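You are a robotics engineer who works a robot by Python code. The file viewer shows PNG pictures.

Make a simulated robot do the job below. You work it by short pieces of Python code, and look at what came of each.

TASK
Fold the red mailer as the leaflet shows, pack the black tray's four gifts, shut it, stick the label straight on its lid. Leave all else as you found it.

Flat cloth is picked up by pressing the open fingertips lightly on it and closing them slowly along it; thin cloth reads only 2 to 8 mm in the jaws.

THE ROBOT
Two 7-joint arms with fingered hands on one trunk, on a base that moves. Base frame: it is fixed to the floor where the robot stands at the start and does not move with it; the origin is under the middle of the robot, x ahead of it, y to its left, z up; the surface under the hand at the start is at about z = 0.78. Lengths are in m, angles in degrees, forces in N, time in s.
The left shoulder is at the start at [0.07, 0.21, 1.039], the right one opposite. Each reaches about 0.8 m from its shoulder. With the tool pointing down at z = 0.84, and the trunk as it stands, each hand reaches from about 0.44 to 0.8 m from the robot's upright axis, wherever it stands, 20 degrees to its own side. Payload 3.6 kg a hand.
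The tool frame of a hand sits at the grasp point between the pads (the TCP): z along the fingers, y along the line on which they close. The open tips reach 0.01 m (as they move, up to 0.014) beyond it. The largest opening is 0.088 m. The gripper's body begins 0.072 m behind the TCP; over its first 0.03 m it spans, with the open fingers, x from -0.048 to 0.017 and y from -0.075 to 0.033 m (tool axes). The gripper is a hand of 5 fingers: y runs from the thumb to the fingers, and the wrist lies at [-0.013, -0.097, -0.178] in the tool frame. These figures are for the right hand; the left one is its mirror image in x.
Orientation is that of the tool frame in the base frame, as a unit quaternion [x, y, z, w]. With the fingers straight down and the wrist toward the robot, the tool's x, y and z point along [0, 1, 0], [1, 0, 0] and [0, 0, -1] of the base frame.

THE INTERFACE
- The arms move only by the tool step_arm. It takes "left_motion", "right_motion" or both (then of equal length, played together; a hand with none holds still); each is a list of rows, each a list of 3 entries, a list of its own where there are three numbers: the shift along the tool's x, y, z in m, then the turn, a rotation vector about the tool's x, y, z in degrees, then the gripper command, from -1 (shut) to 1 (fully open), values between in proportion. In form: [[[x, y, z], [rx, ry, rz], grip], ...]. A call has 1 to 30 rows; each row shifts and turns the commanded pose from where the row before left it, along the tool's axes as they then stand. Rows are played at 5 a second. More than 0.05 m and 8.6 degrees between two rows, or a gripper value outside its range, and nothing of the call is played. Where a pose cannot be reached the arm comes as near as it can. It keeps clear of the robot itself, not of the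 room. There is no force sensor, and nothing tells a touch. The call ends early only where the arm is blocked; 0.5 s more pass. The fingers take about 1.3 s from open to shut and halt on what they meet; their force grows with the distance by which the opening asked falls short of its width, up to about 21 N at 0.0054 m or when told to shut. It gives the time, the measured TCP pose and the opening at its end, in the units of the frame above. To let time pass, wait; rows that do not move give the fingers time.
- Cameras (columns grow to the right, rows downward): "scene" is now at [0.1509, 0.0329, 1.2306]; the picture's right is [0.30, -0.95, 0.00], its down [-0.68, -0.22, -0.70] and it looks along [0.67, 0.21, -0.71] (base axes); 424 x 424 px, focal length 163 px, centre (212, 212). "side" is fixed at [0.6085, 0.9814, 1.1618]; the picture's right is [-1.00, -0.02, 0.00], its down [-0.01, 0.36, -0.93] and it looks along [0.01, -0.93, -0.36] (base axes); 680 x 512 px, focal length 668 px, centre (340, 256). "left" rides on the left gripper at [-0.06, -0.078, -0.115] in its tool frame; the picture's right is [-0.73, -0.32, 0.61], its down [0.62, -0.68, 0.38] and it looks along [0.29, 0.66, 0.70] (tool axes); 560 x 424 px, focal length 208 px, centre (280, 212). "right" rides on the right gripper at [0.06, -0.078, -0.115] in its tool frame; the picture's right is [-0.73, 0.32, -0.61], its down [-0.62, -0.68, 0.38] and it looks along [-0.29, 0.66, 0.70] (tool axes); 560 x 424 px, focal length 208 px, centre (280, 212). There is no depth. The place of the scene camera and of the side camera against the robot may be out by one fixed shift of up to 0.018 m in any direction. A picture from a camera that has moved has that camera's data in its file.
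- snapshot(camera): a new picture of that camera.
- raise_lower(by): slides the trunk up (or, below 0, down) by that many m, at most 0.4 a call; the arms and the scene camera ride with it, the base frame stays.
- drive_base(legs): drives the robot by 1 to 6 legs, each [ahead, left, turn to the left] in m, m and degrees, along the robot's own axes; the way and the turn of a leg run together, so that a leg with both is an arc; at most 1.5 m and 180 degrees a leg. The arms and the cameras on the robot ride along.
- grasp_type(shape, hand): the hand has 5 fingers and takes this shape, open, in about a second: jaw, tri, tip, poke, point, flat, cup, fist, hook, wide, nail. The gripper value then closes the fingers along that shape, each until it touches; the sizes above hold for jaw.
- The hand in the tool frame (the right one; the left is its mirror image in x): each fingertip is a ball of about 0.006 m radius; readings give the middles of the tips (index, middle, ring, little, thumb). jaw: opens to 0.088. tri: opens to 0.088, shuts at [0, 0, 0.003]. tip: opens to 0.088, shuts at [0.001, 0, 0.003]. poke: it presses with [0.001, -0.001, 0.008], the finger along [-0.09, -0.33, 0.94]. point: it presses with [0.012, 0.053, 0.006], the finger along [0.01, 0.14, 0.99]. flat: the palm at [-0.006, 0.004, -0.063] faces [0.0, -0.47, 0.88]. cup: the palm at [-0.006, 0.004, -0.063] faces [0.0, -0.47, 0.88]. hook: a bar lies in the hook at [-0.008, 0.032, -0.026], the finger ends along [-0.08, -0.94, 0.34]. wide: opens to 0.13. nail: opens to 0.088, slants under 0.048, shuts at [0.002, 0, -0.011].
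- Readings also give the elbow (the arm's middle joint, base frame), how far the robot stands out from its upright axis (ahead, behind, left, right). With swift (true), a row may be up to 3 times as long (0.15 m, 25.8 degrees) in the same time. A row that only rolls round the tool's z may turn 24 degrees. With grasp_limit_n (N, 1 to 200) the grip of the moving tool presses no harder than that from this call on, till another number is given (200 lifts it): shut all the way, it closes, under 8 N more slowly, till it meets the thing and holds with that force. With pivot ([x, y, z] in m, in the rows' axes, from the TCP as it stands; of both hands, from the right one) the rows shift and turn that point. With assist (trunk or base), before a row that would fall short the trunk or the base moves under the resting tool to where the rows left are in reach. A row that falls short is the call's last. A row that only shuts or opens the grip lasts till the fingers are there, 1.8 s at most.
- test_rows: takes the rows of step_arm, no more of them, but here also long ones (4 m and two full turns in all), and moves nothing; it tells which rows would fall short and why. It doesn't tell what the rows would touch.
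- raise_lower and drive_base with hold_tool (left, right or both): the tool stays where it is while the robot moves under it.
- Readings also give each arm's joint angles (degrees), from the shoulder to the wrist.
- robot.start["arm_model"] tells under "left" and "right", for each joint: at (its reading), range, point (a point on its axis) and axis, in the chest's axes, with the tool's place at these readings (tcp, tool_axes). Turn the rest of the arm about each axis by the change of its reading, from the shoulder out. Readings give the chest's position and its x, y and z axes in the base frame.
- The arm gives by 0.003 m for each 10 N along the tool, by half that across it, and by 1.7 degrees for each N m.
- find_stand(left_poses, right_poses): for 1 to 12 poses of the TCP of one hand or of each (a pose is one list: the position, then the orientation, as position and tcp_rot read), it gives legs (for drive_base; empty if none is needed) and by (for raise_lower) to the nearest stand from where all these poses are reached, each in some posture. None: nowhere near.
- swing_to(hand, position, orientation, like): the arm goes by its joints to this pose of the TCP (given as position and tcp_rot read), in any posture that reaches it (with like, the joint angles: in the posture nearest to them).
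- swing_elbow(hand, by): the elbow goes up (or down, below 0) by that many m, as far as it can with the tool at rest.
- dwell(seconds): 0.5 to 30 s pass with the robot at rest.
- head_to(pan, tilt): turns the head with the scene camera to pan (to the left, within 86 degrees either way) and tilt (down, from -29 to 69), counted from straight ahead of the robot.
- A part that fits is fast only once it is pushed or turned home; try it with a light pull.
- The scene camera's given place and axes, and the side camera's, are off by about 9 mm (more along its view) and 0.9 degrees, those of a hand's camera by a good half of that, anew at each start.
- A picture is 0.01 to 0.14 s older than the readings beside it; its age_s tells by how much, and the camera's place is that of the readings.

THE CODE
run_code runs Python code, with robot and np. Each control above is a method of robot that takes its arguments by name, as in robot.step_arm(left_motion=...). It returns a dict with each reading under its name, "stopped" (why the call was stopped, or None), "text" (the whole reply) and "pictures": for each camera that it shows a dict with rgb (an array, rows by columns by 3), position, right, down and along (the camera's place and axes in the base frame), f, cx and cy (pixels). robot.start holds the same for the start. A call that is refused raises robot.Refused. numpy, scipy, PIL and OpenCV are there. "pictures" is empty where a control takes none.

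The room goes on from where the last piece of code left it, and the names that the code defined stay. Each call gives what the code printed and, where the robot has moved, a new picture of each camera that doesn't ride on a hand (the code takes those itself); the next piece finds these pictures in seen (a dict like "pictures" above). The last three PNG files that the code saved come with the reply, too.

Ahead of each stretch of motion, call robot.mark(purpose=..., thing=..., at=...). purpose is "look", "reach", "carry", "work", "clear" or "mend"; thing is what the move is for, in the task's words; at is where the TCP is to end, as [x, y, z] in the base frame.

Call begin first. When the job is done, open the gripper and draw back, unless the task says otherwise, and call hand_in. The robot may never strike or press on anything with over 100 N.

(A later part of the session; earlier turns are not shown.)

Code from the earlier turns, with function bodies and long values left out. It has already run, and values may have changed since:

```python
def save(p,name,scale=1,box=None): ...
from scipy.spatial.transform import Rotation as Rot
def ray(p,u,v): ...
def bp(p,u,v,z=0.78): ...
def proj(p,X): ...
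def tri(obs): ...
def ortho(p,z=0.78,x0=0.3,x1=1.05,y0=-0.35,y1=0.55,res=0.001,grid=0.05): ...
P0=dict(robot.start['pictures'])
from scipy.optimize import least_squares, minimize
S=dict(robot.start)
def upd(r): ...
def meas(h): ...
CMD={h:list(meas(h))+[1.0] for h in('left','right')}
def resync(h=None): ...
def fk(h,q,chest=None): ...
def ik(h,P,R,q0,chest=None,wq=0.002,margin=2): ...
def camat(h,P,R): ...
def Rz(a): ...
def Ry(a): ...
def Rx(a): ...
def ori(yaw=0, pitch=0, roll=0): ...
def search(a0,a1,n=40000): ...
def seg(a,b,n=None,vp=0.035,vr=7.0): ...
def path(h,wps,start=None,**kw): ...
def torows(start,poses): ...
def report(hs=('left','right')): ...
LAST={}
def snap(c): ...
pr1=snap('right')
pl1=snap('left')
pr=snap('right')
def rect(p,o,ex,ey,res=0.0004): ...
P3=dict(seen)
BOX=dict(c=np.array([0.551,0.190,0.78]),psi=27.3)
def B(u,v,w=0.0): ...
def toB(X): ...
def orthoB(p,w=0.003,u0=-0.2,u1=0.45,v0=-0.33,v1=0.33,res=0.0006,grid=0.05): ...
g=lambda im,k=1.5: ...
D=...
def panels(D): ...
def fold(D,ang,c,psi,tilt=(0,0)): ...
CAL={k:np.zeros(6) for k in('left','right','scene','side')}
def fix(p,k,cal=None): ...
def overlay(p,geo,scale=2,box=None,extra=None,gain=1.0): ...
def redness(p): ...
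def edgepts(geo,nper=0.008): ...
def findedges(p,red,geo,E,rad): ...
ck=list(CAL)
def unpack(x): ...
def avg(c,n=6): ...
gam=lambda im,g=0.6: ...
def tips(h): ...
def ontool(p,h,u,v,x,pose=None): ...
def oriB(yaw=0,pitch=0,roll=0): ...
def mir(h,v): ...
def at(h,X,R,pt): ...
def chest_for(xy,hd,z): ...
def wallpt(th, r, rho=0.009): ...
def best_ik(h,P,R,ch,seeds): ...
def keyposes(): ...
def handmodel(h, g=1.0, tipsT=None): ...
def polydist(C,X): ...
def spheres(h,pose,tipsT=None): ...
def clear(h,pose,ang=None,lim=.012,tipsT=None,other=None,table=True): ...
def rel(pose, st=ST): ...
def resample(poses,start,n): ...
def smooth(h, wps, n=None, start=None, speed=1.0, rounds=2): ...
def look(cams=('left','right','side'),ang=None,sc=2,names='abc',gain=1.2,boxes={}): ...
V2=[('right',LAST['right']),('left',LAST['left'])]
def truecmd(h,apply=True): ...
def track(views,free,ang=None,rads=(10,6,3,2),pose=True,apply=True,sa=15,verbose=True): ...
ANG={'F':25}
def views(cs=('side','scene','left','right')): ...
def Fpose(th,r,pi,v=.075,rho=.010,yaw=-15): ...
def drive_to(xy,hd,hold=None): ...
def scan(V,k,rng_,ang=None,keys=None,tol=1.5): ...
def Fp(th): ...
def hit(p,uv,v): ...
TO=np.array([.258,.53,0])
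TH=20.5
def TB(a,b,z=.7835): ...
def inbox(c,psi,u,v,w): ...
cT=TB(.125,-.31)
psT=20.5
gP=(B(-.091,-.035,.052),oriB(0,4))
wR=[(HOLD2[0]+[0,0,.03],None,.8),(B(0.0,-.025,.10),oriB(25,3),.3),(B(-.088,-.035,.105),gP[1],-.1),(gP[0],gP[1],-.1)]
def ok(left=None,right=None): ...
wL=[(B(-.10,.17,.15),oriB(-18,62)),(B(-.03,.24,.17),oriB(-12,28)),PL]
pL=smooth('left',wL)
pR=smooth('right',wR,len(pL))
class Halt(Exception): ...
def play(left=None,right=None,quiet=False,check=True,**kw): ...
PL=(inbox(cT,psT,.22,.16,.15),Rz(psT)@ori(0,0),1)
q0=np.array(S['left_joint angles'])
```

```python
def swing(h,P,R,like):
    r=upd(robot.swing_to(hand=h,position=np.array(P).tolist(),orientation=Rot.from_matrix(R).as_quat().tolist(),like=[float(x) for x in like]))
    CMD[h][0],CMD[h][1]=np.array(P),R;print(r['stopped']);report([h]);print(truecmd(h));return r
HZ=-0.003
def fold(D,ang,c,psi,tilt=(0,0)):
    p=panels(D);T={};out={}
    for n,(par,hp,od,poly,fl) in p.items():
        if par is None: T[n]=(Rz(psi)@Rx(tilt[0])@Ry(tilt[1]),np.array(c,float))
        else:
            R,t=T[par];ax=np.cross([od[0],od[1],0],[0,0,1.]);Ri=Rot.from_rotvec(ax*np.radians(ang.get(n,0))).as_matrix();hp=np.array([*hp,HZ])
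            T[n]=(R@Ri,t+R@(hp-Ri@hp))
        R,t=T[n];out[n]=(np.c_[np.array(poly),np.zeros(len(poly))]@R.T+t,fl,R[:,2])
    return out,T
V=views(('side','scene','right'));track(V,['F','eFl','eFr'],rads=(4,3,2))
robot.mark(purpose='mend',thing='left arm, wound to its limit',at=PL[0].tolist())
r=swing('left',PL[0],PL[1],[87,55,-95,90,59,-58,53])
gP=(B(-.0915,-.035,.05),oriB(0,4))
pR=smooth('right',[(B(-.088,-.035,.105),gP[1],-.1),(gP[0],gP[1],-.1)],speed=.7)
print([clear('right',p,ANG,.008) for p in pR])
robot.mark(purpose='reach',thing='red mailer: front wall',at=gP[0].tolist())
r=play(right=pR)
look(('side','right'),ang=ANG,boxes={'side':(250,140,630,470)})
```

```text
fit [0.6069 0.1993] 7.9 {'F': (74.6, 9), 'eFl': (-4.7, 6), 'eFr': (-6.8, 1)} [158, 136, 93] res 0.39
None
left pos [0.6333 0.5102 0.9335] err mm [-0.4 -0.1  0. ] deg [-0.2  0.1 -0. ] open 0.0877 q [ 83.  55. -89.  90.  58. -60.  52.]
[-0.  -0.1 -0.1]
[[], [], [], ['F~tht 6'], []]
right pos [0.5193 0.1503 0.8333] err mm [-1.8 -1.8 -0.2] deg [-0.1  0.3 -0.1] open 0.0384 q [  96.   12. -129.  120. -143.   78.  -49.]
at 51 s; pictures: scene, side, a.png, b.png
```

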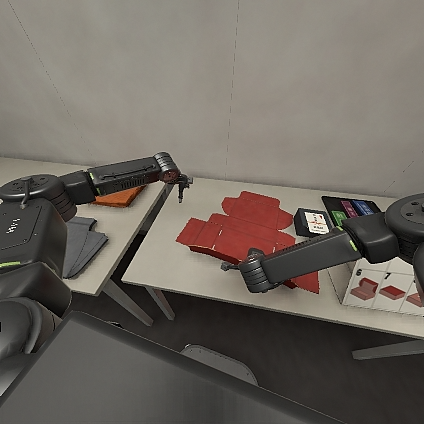

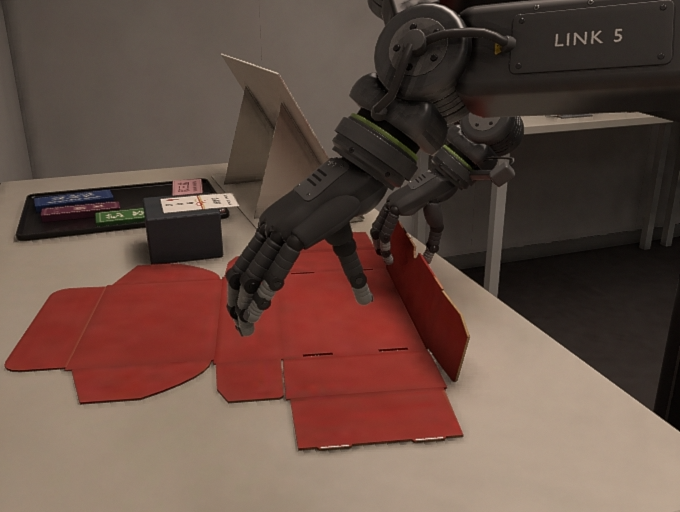

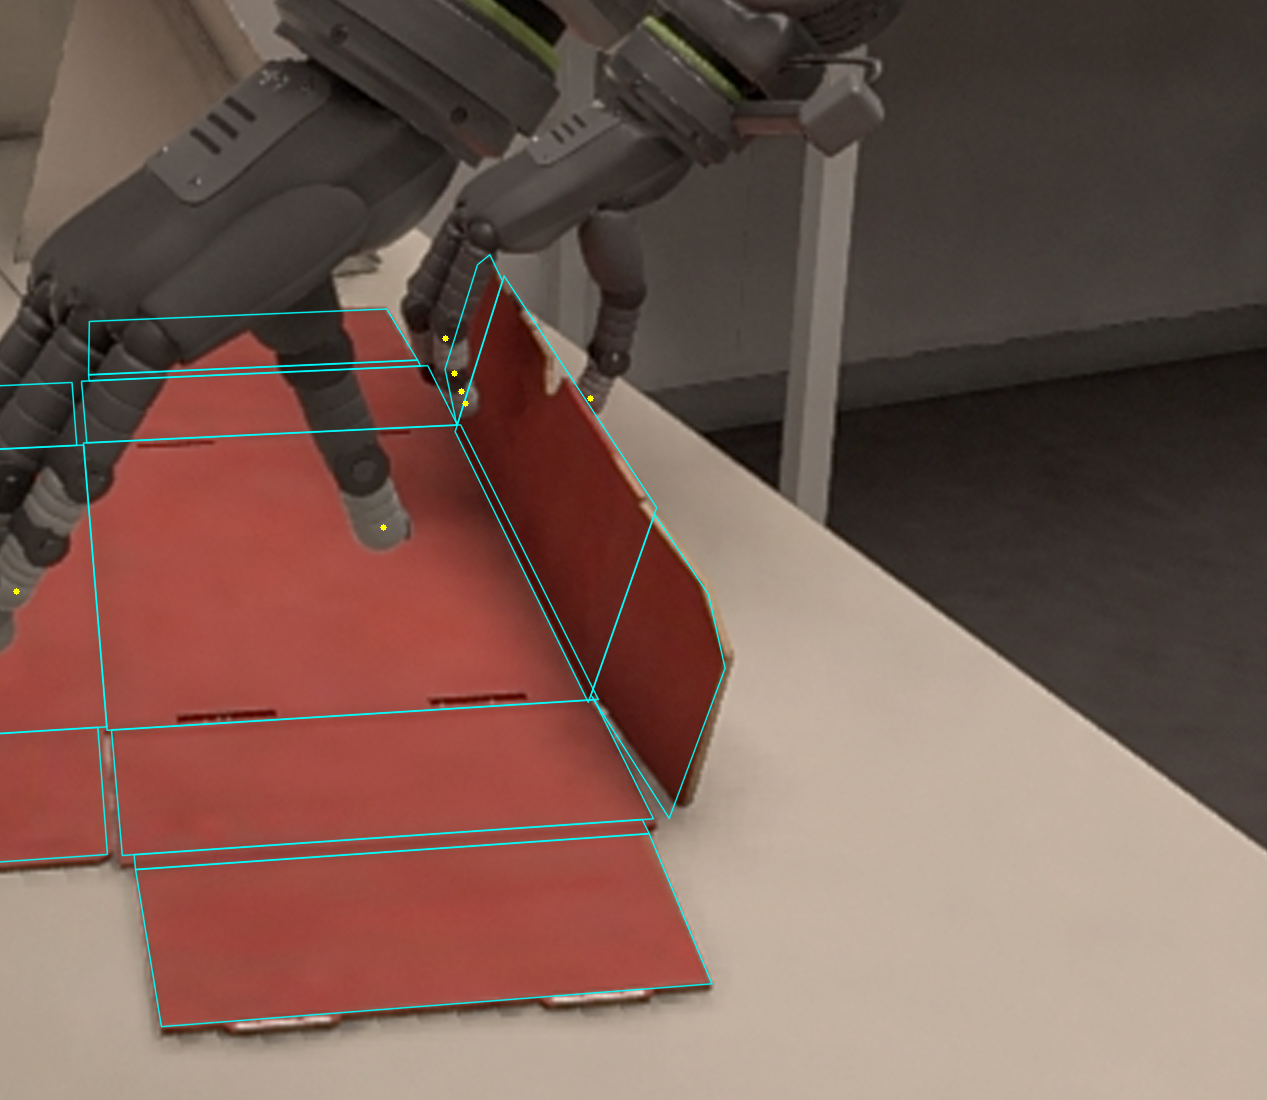

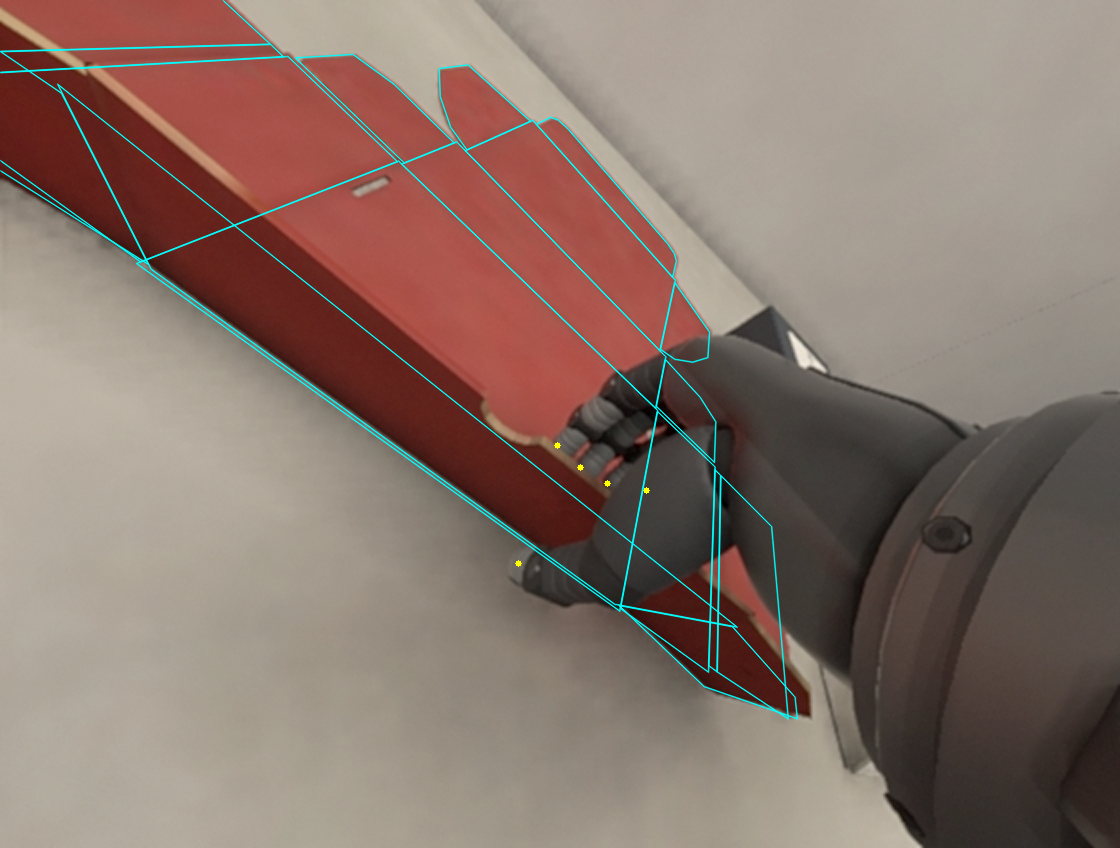

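```python
pr_=LAST['right_f'];ps_=LAST['side_f']
save(overlay(dict(ps_,rgb=gam(ps_['rgb'],.7)),None,10,(385,215,485,390))[::1],'a.png');save(overlay(dict(pr_,rgb=gam(pr_['rgb'],.7)),None,4,(0,0,320,240)),'b.png')
X,e=tri([(pr_,44,33),(ps_,250+645/3.333,140+496/3.333)]);print(toB(X),e)
X,e=tri([(pr_,244,197),(ps_,250+568/3.333,140+374/3.333)]);print(toB(X),e)
X=bp(V[2],235/2,100/2,.7835);X2=bp(V[2],160/2,845/2,.7835);print(toB(X),toB(X2))
```

```text
[-0.09680817  0.12310036  0.07487231] [array([-2.8,  0. ]), array([-0.8, -0.3])]
[-0.09746069  0.00957546  0.07599231] [array([-1.9,  0.9]), array([-0.7, -0.7])]
[0.05362216 0.27734192 0.        ] [-0.14858108 -0.03730691  0.        ]
at 51 s; pictures: a.png, b.png
```

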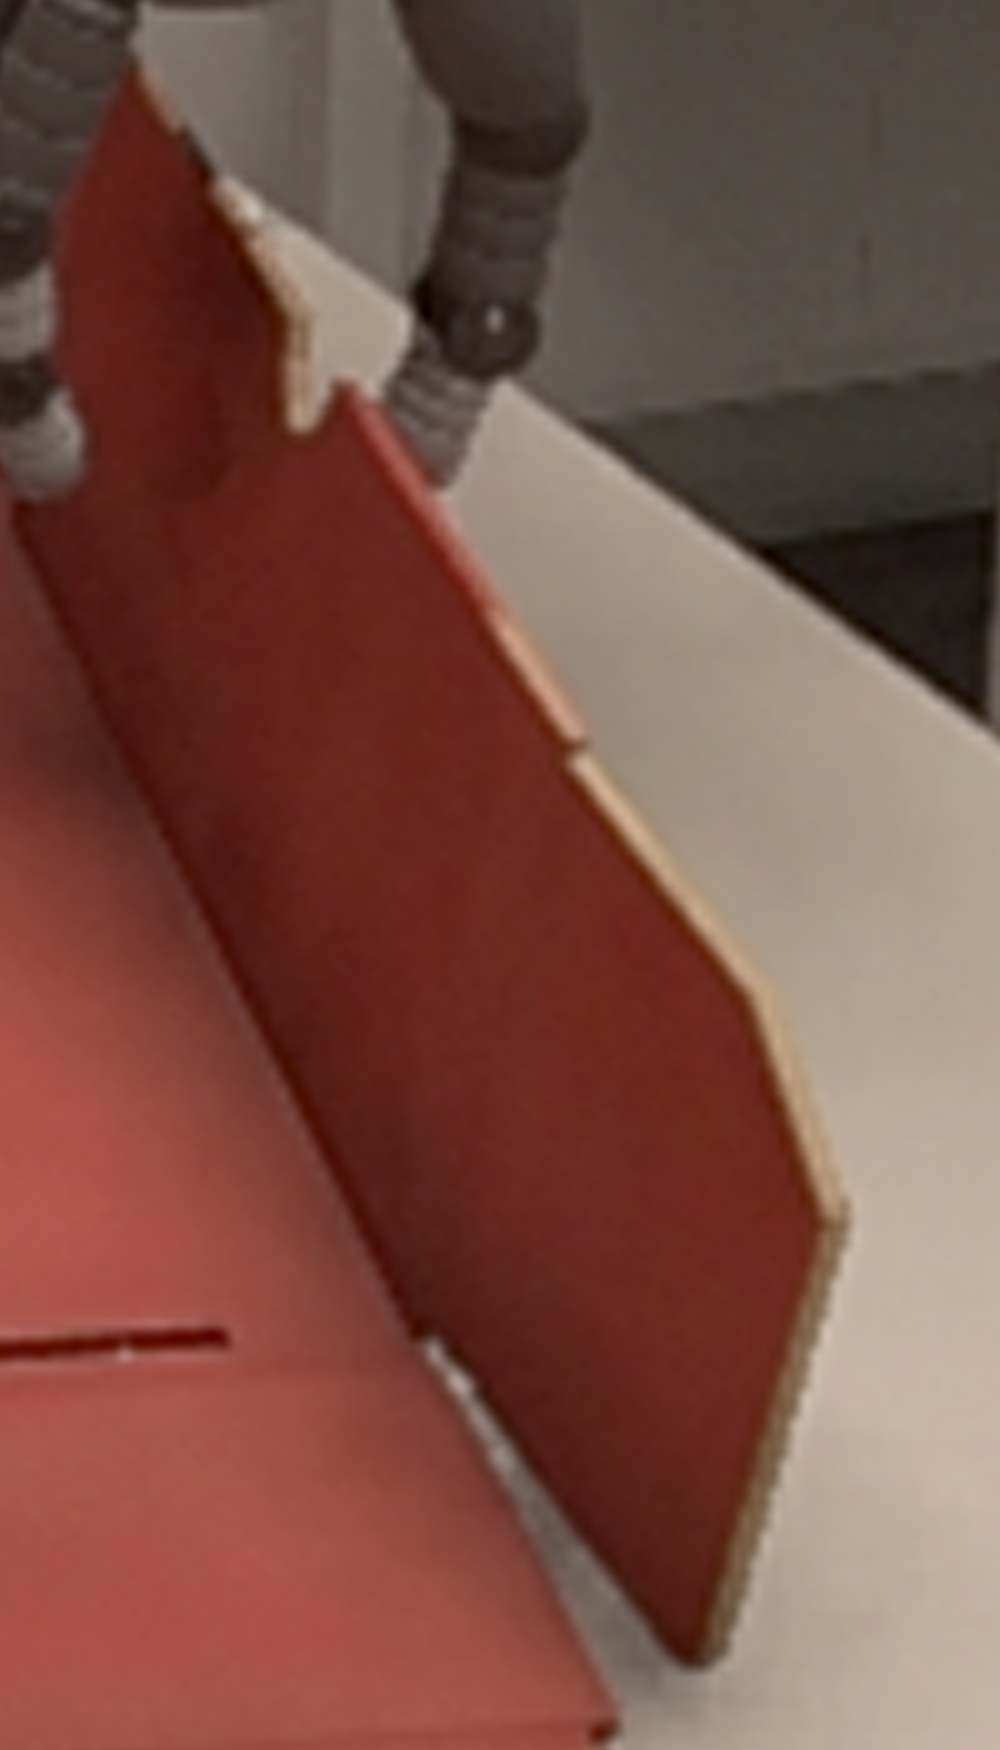

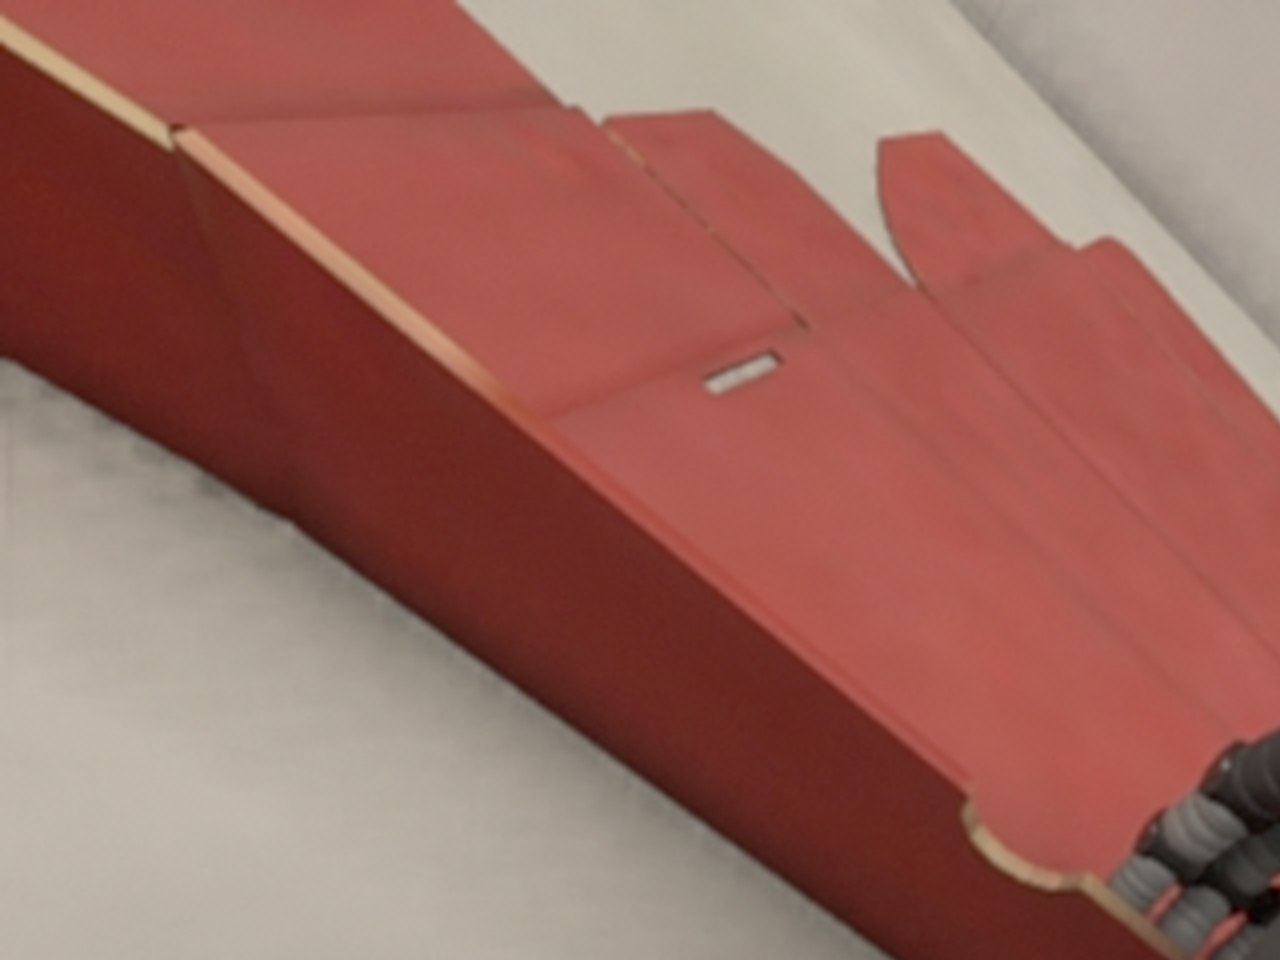

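```python
HZ=0.0
D.update(b=.082,hf=.078,hb=D['hb']+.0025,e0=.0045,e1=.0755,e2=.0723,e3=.0597)
ANG.update(F=79.5,eFl=-7,eFr=-7)
gE=(inbox(cT,psT,-.0915,-.035,.05),Rz(psT)@ori(0,4))
drag=seg(gP+(-1,),gE+(-1,),9)
print(ok(right=drag))
if ok(right=drag)=='OK':
    r=play(right=[gP+(-1,)]);print(S['right_fingertips'])
    robot.mark(purpose='carry',thing='red mailer',at=gE[0].tolist())
    r=play(right=drag)
    BOX['c']=cT.copy();BOX['psi']=psT
    V=views(('side','scene','left'));track(V,[],rads=(12,7,3,2))
    look(('side','left','scene'),ang=ANG)
```

```text
OK
right pos [0.5194 0.1505 0.8333] err mm [-1.7 -1.6 -0.2] deg [-0.1  0.3 -0.1] open 0.001 q [  96.   12. -129.  120. -143.   78.  -49.]
[[0.0056, 0.003, 0.003], [-0.0092, 0.0028, 0.0021], [-0.0229, 0.0029, 0.0007], [-0.0364, 0.0018, -0.0104], [0.0001, -0.008, 0.0019]]
right pos [0.41   0.2187 0.8326] err mm [-0.2  0.1 -0.9] deg [-0.3  0.3 -0.2] open 0.0 q [ 100.  -10. -128.  123. -137.   81.  -39.]
fit [0.4915 0.2935] 23.2 {} [10, 22, 2] res 1.29
at 56 s; pictures: scene, side, a.png, b.png, c.png
```

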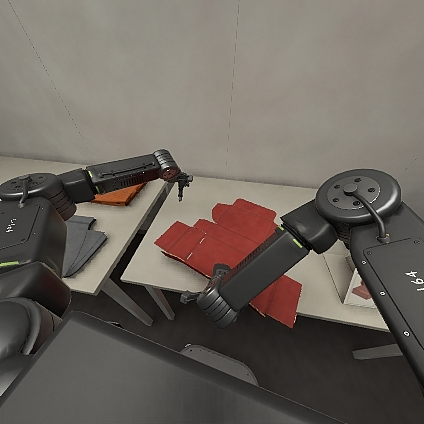

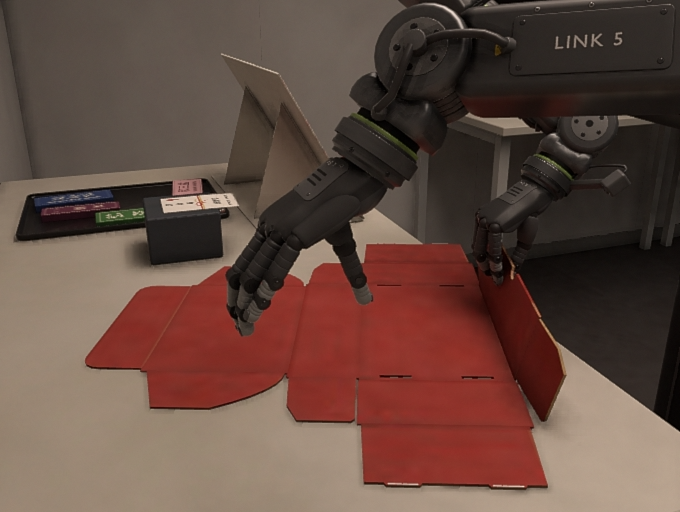

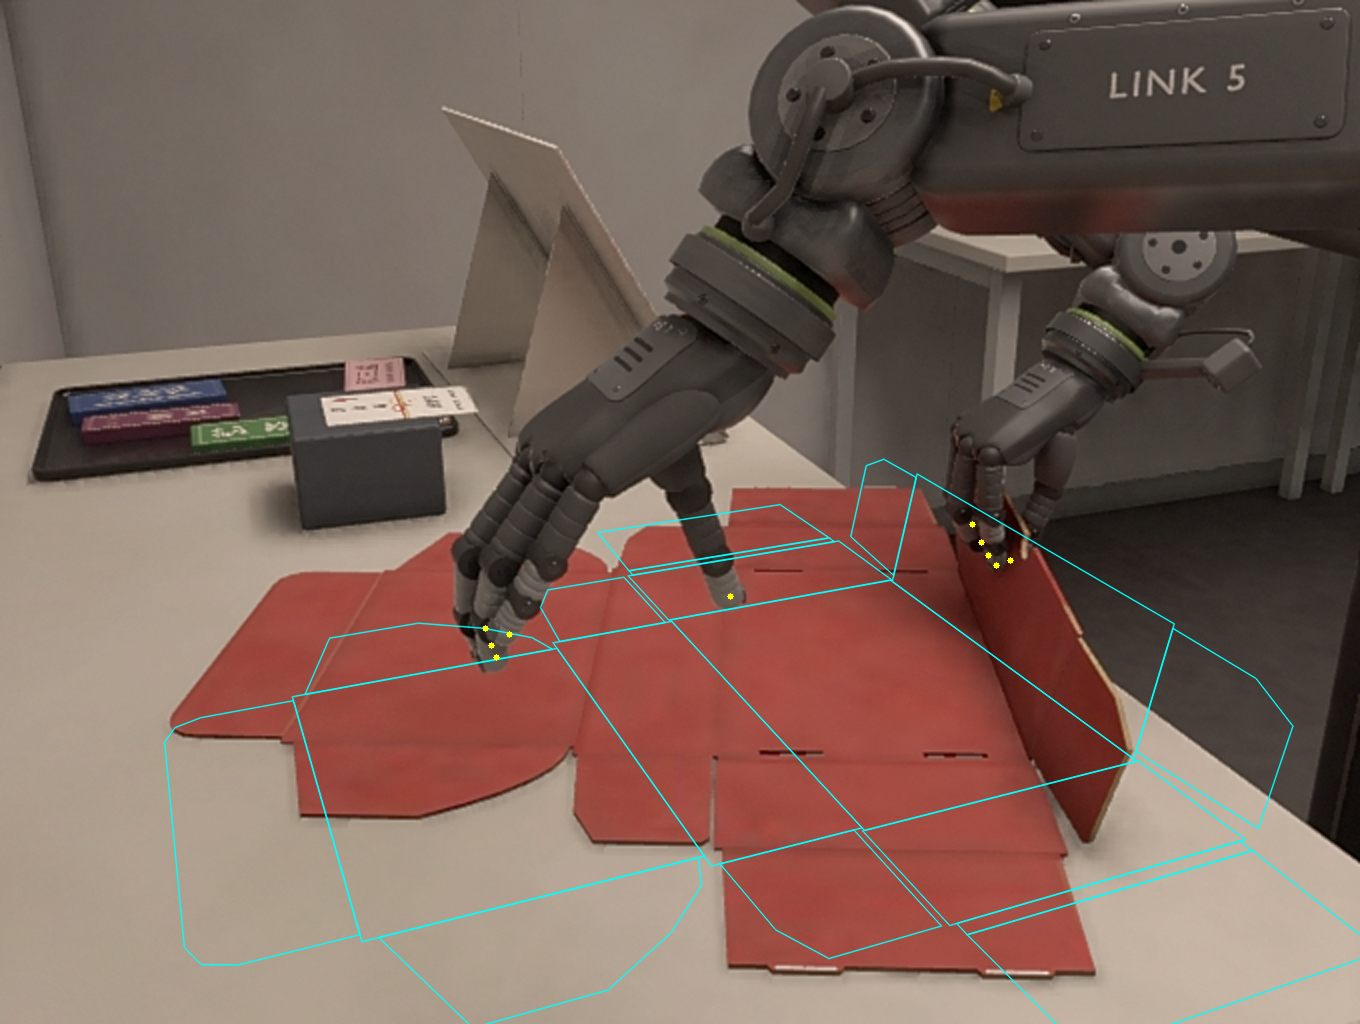

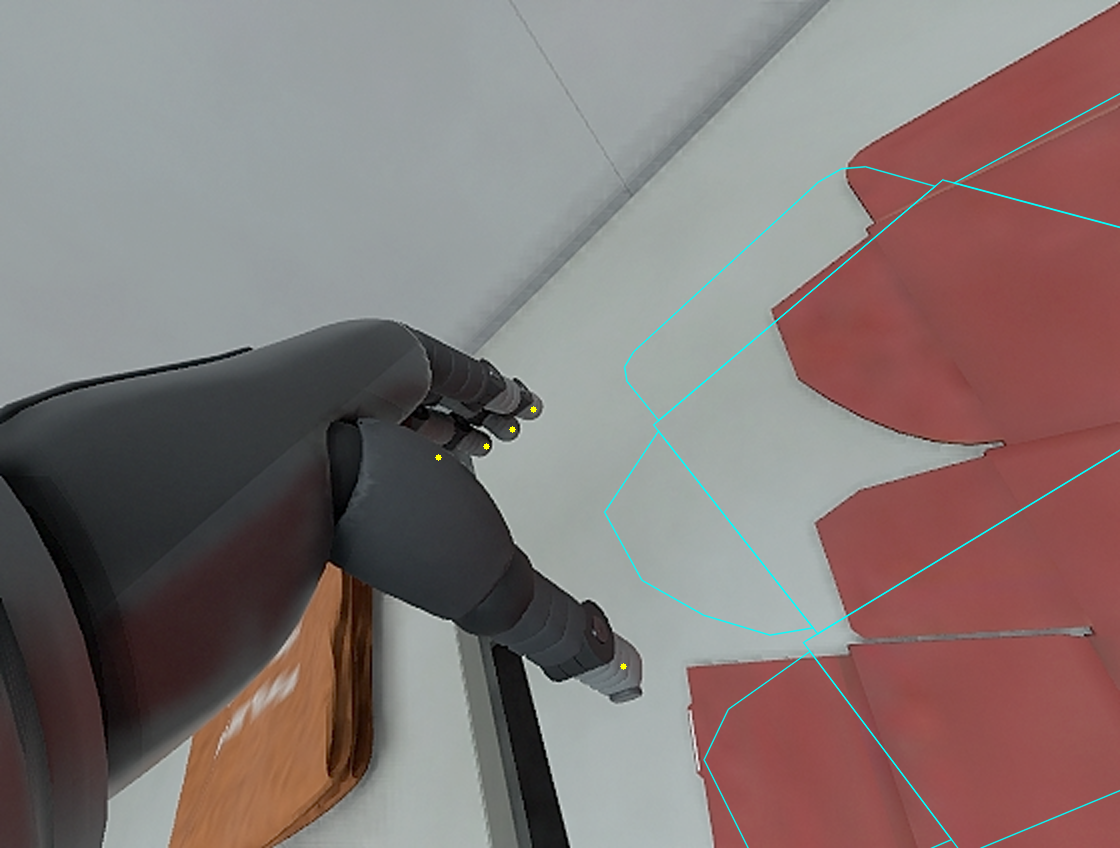

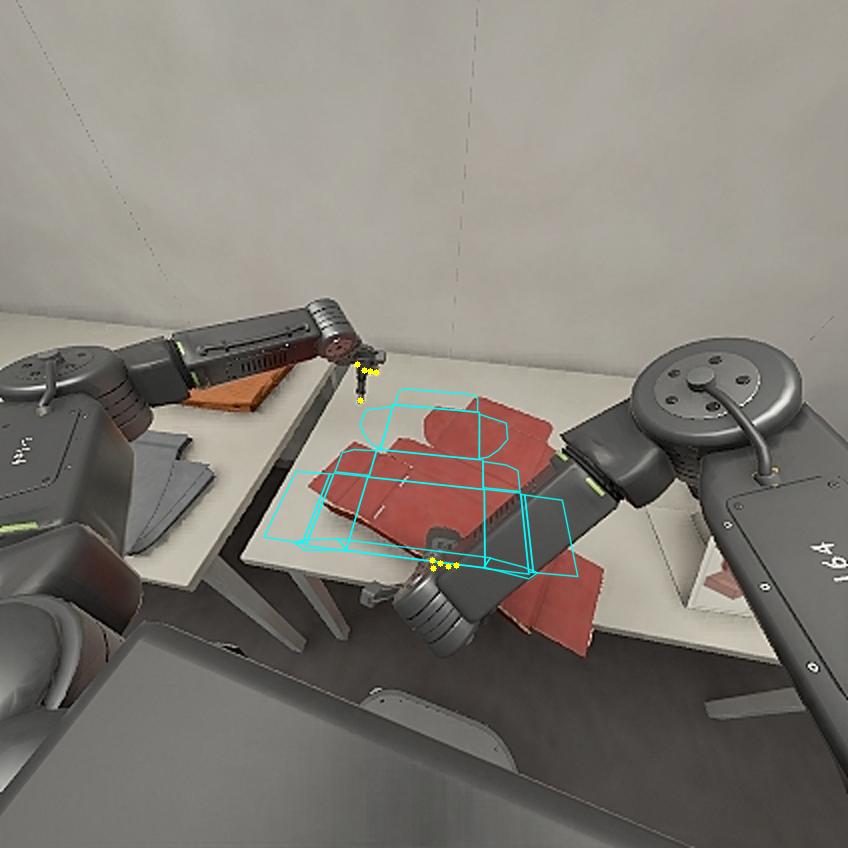

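```python
def setpose(p,uvK,uvF):
    A_=bp(p,*uvK,.7835);B_=bp(p,*uvF,.7835);d=A_-B_;psi=np.degrees(np.arctan2(d[1],d[0]));BOX['psi']=psi;BOX['c']=(A_+B_)/2-Rz(psi)@[0,.126,0]
setpose(V[0],(716/2,758/2),(1031/2,760/2));track(V,[],rads=(8,5,3,2))
def toT(X): return ((np.array(X)-TO)@Rz(TH))[:2].round(3)
print(toT(BOX['c']),[toT(B(*x)) for x in((-.082,-.126),(-.082,.126),(-.076,-.286),(.076,-.286),(.31,.13),(.29,-.184))])
look(('side','left','scene'),ang=ANG,boxes={'scene':(120,160,340,340)})
```

```text
fit [0.5012 0.2504] -1.5 {} [140, 128, 65] res 0.37
[ 0.13  -0.347] [array([ 0.007, -0.433]), array([ 0.101, -0.2  ]), array([-0.048, -0.584]), array([ 0.093, -0.641]), array([ 0.466, -0.343]), array([ 0.33 , -0.626])]
at 56 s; pictures: a.png, b.png, c.png
```

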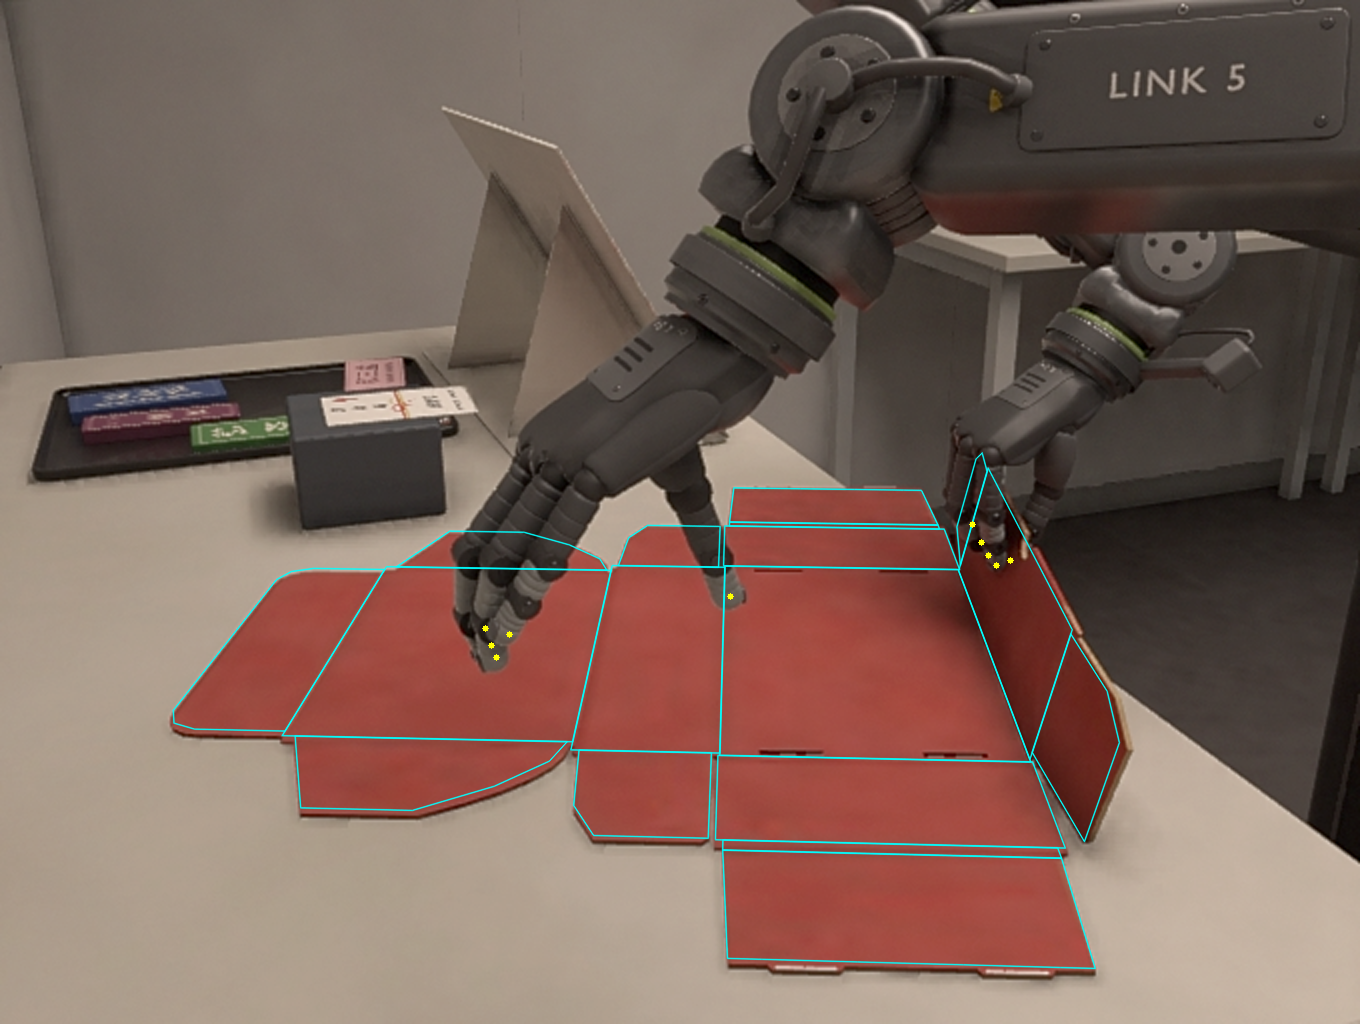

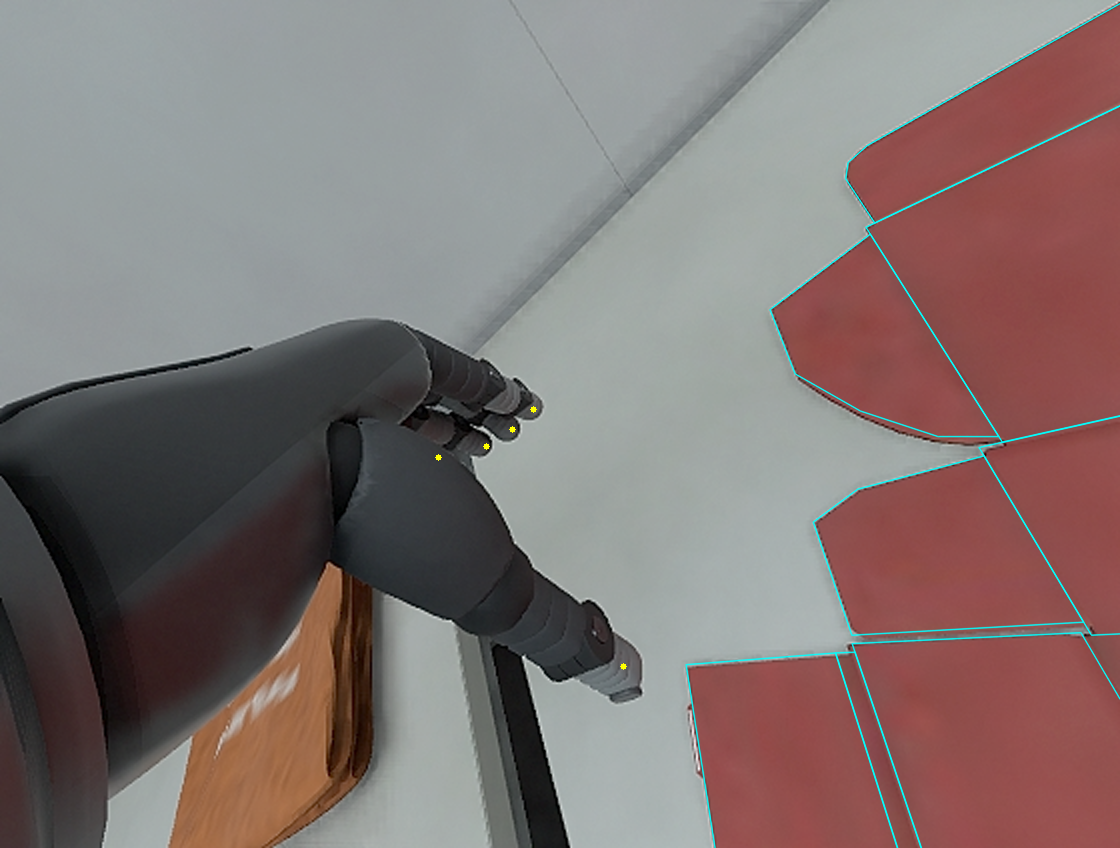

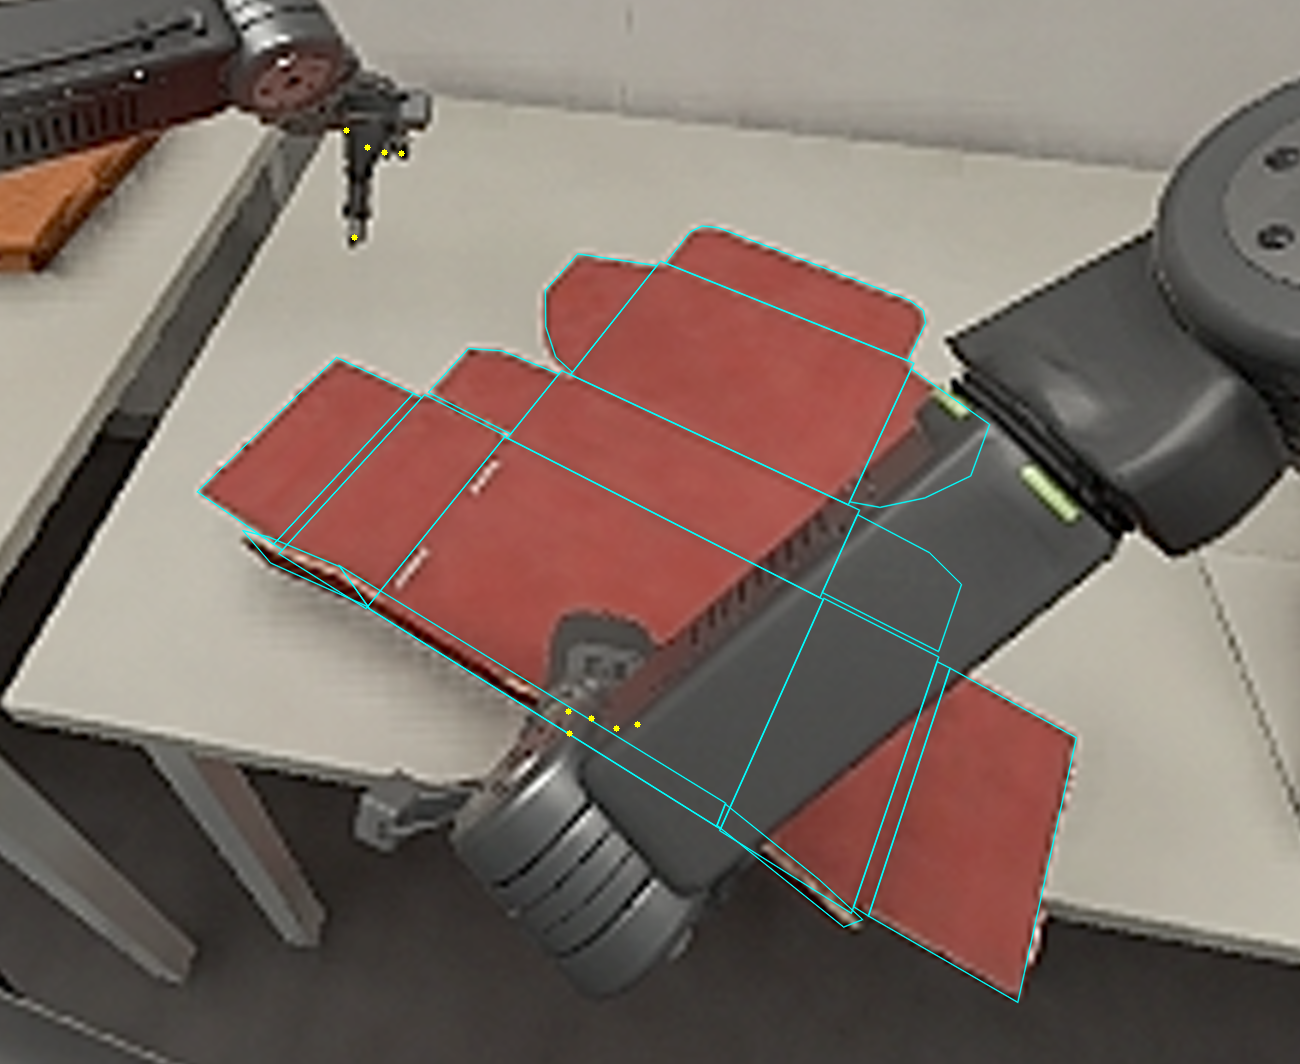

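```python
sd=fix(avg('side'),'side')
save(gam(overlay(sd,None,14,(335,250,395,315),extra=tips('left')),.55),'a.png');save(gam(overlay(sd,None,12,(215,260,290,345),extra=tips('left')),.55),'b.png')
cur=[(c,snap(c)) for c in('side','scene','left')]
allv=[(k,p,0) for k,p in [('left',P0['left']),('right',P0['right']),('left',pl1),('right',pr1),('scene',P0['scene']),('scene',P3['scene']),('side',P0['side']),('right',pr),V2[0]]]+[(k,p,1) for k,p in cur]
RED=[redness(p) for k,p,_ in allv]
def fixf(p,k,cal,ff):
    q=fix(p,k,cal);q['f']=p['f']*(1+ff[k]);return q
x0=np.r_[.5498,.1907,27.74,*BOX['c'][:2],BOX['psi'],.783,0,np.zeros(24),np.zeros(4),np.zeros(4)]
sg=np.r_[.02,.02,3,.02,.02,3,.001,.01,np.tile([.003]*3+[.005]*3,2),np.tile([.006,.006,.012]+[.009]*3,2),np.full(4,.01),np.full(4,.3)]
x=x0.copy();x[8:32]=np.concatenate([CAL[k] for k in ck])
def un(x):
    Ds={k:v*(1+x[7]) for k,v in D.items()}
    return [fold(Ds,{},[x[0],x[1],x[6]],x[2])[0],fold(Ds,ANG,[x[3],x[4],x[6]],x[5])[0]],{k:x[8+6*m:14+6*m] for m,k in enumerate(ck)},dict(zip(ck,x[32:36])),dict(zip(ck,x[36:40]))
for rad in(4,3,2.5):
    G,cal,ff,bias=un(x)
    OB=[findedges(fixf(p,k,cal,ff),r_,G[j],[e for e in edgepts(G[j]) if j==0 or e[0] not in('F','eFl','eFr')],rad) for (k,p,j),r_ in zip(allv,RED)]
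    def f(x):
        G,cal,ff,bias=un(x);r=[(x-x0)/sg]
        for (k,p,j),obs in zip(allv,OB):
            geo=G[j];Q=np.array([geo[n][0][i]*(1-s)+geo[n][0][(i+1)%len(geo[n][0])]*s for n,i,s,_,_ in obs])
            r.append((((proj(fixf(p,k,cal,ff),Q)-np.array([o[3] for o in obs]))*np.array([o[4] for o in obs])).sum(1)+bias[k])/1.0)
        return np.concatenate(r)
    s=least_squares(f,x,loss='soft_l1',x_scale=sg,max_nfev=15);x=s.x;print([len(o) for o in OB],np.median(np.abs(s.fun[len(x):])))
G,cal,ff,bias=un(x);print(x[:8].round(4),ff)
for k in ck:print(k,(cal[k][:3]*1000).round(1),np.degrees(cal[k][3:]).round(2))
save(overlay(fixf(cur[0][1],'side',cal,ff),G[1],2.2,(70,200,600,500),extra=np.r_[tips('left'),tips('right')],gain=1.4),'c.png')
```

```text
[125, 92, 150, 117, 196, 197, 202, 49, 72, 140, 116, 65] 0.12746873487692872
[121, 91, 148, 115, 194, 194, 199, 51, 69, 137, 115, 63] 0.12431572561257553
[122, 91, 149, 116, 195, 195, 200, 54, 69, 137, 115, 63] 0.12174876599690722
[ 5.50400e-01  1.92500e-01  2.76098e+01  5.02600e-01  2.53400e-01
 -1.60410e+00  7.83800e-01 -6.00000e-03] {'left': np.float64(-0.010972613527461159), 'right': np.float64(-0.0008844283555654848), 'scene': np.float64(-0.004254641273241245), 'side': np.float64(0.0009118438936655816)}
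left [ 0.4 -1.8  8.3] [ 0.2   0.33 -0.12]
right [ 1.1 -1.4 -8.8] [-0.23 -0.18  0.23]
scene [ -2.    6.4 -26.5] [0.27 0.8  0.17]
side [10.7  1.3 -5.2] [-0.27 -0.01  0.41]
at 56 s; pictures: a.png, b.png, c.png
```

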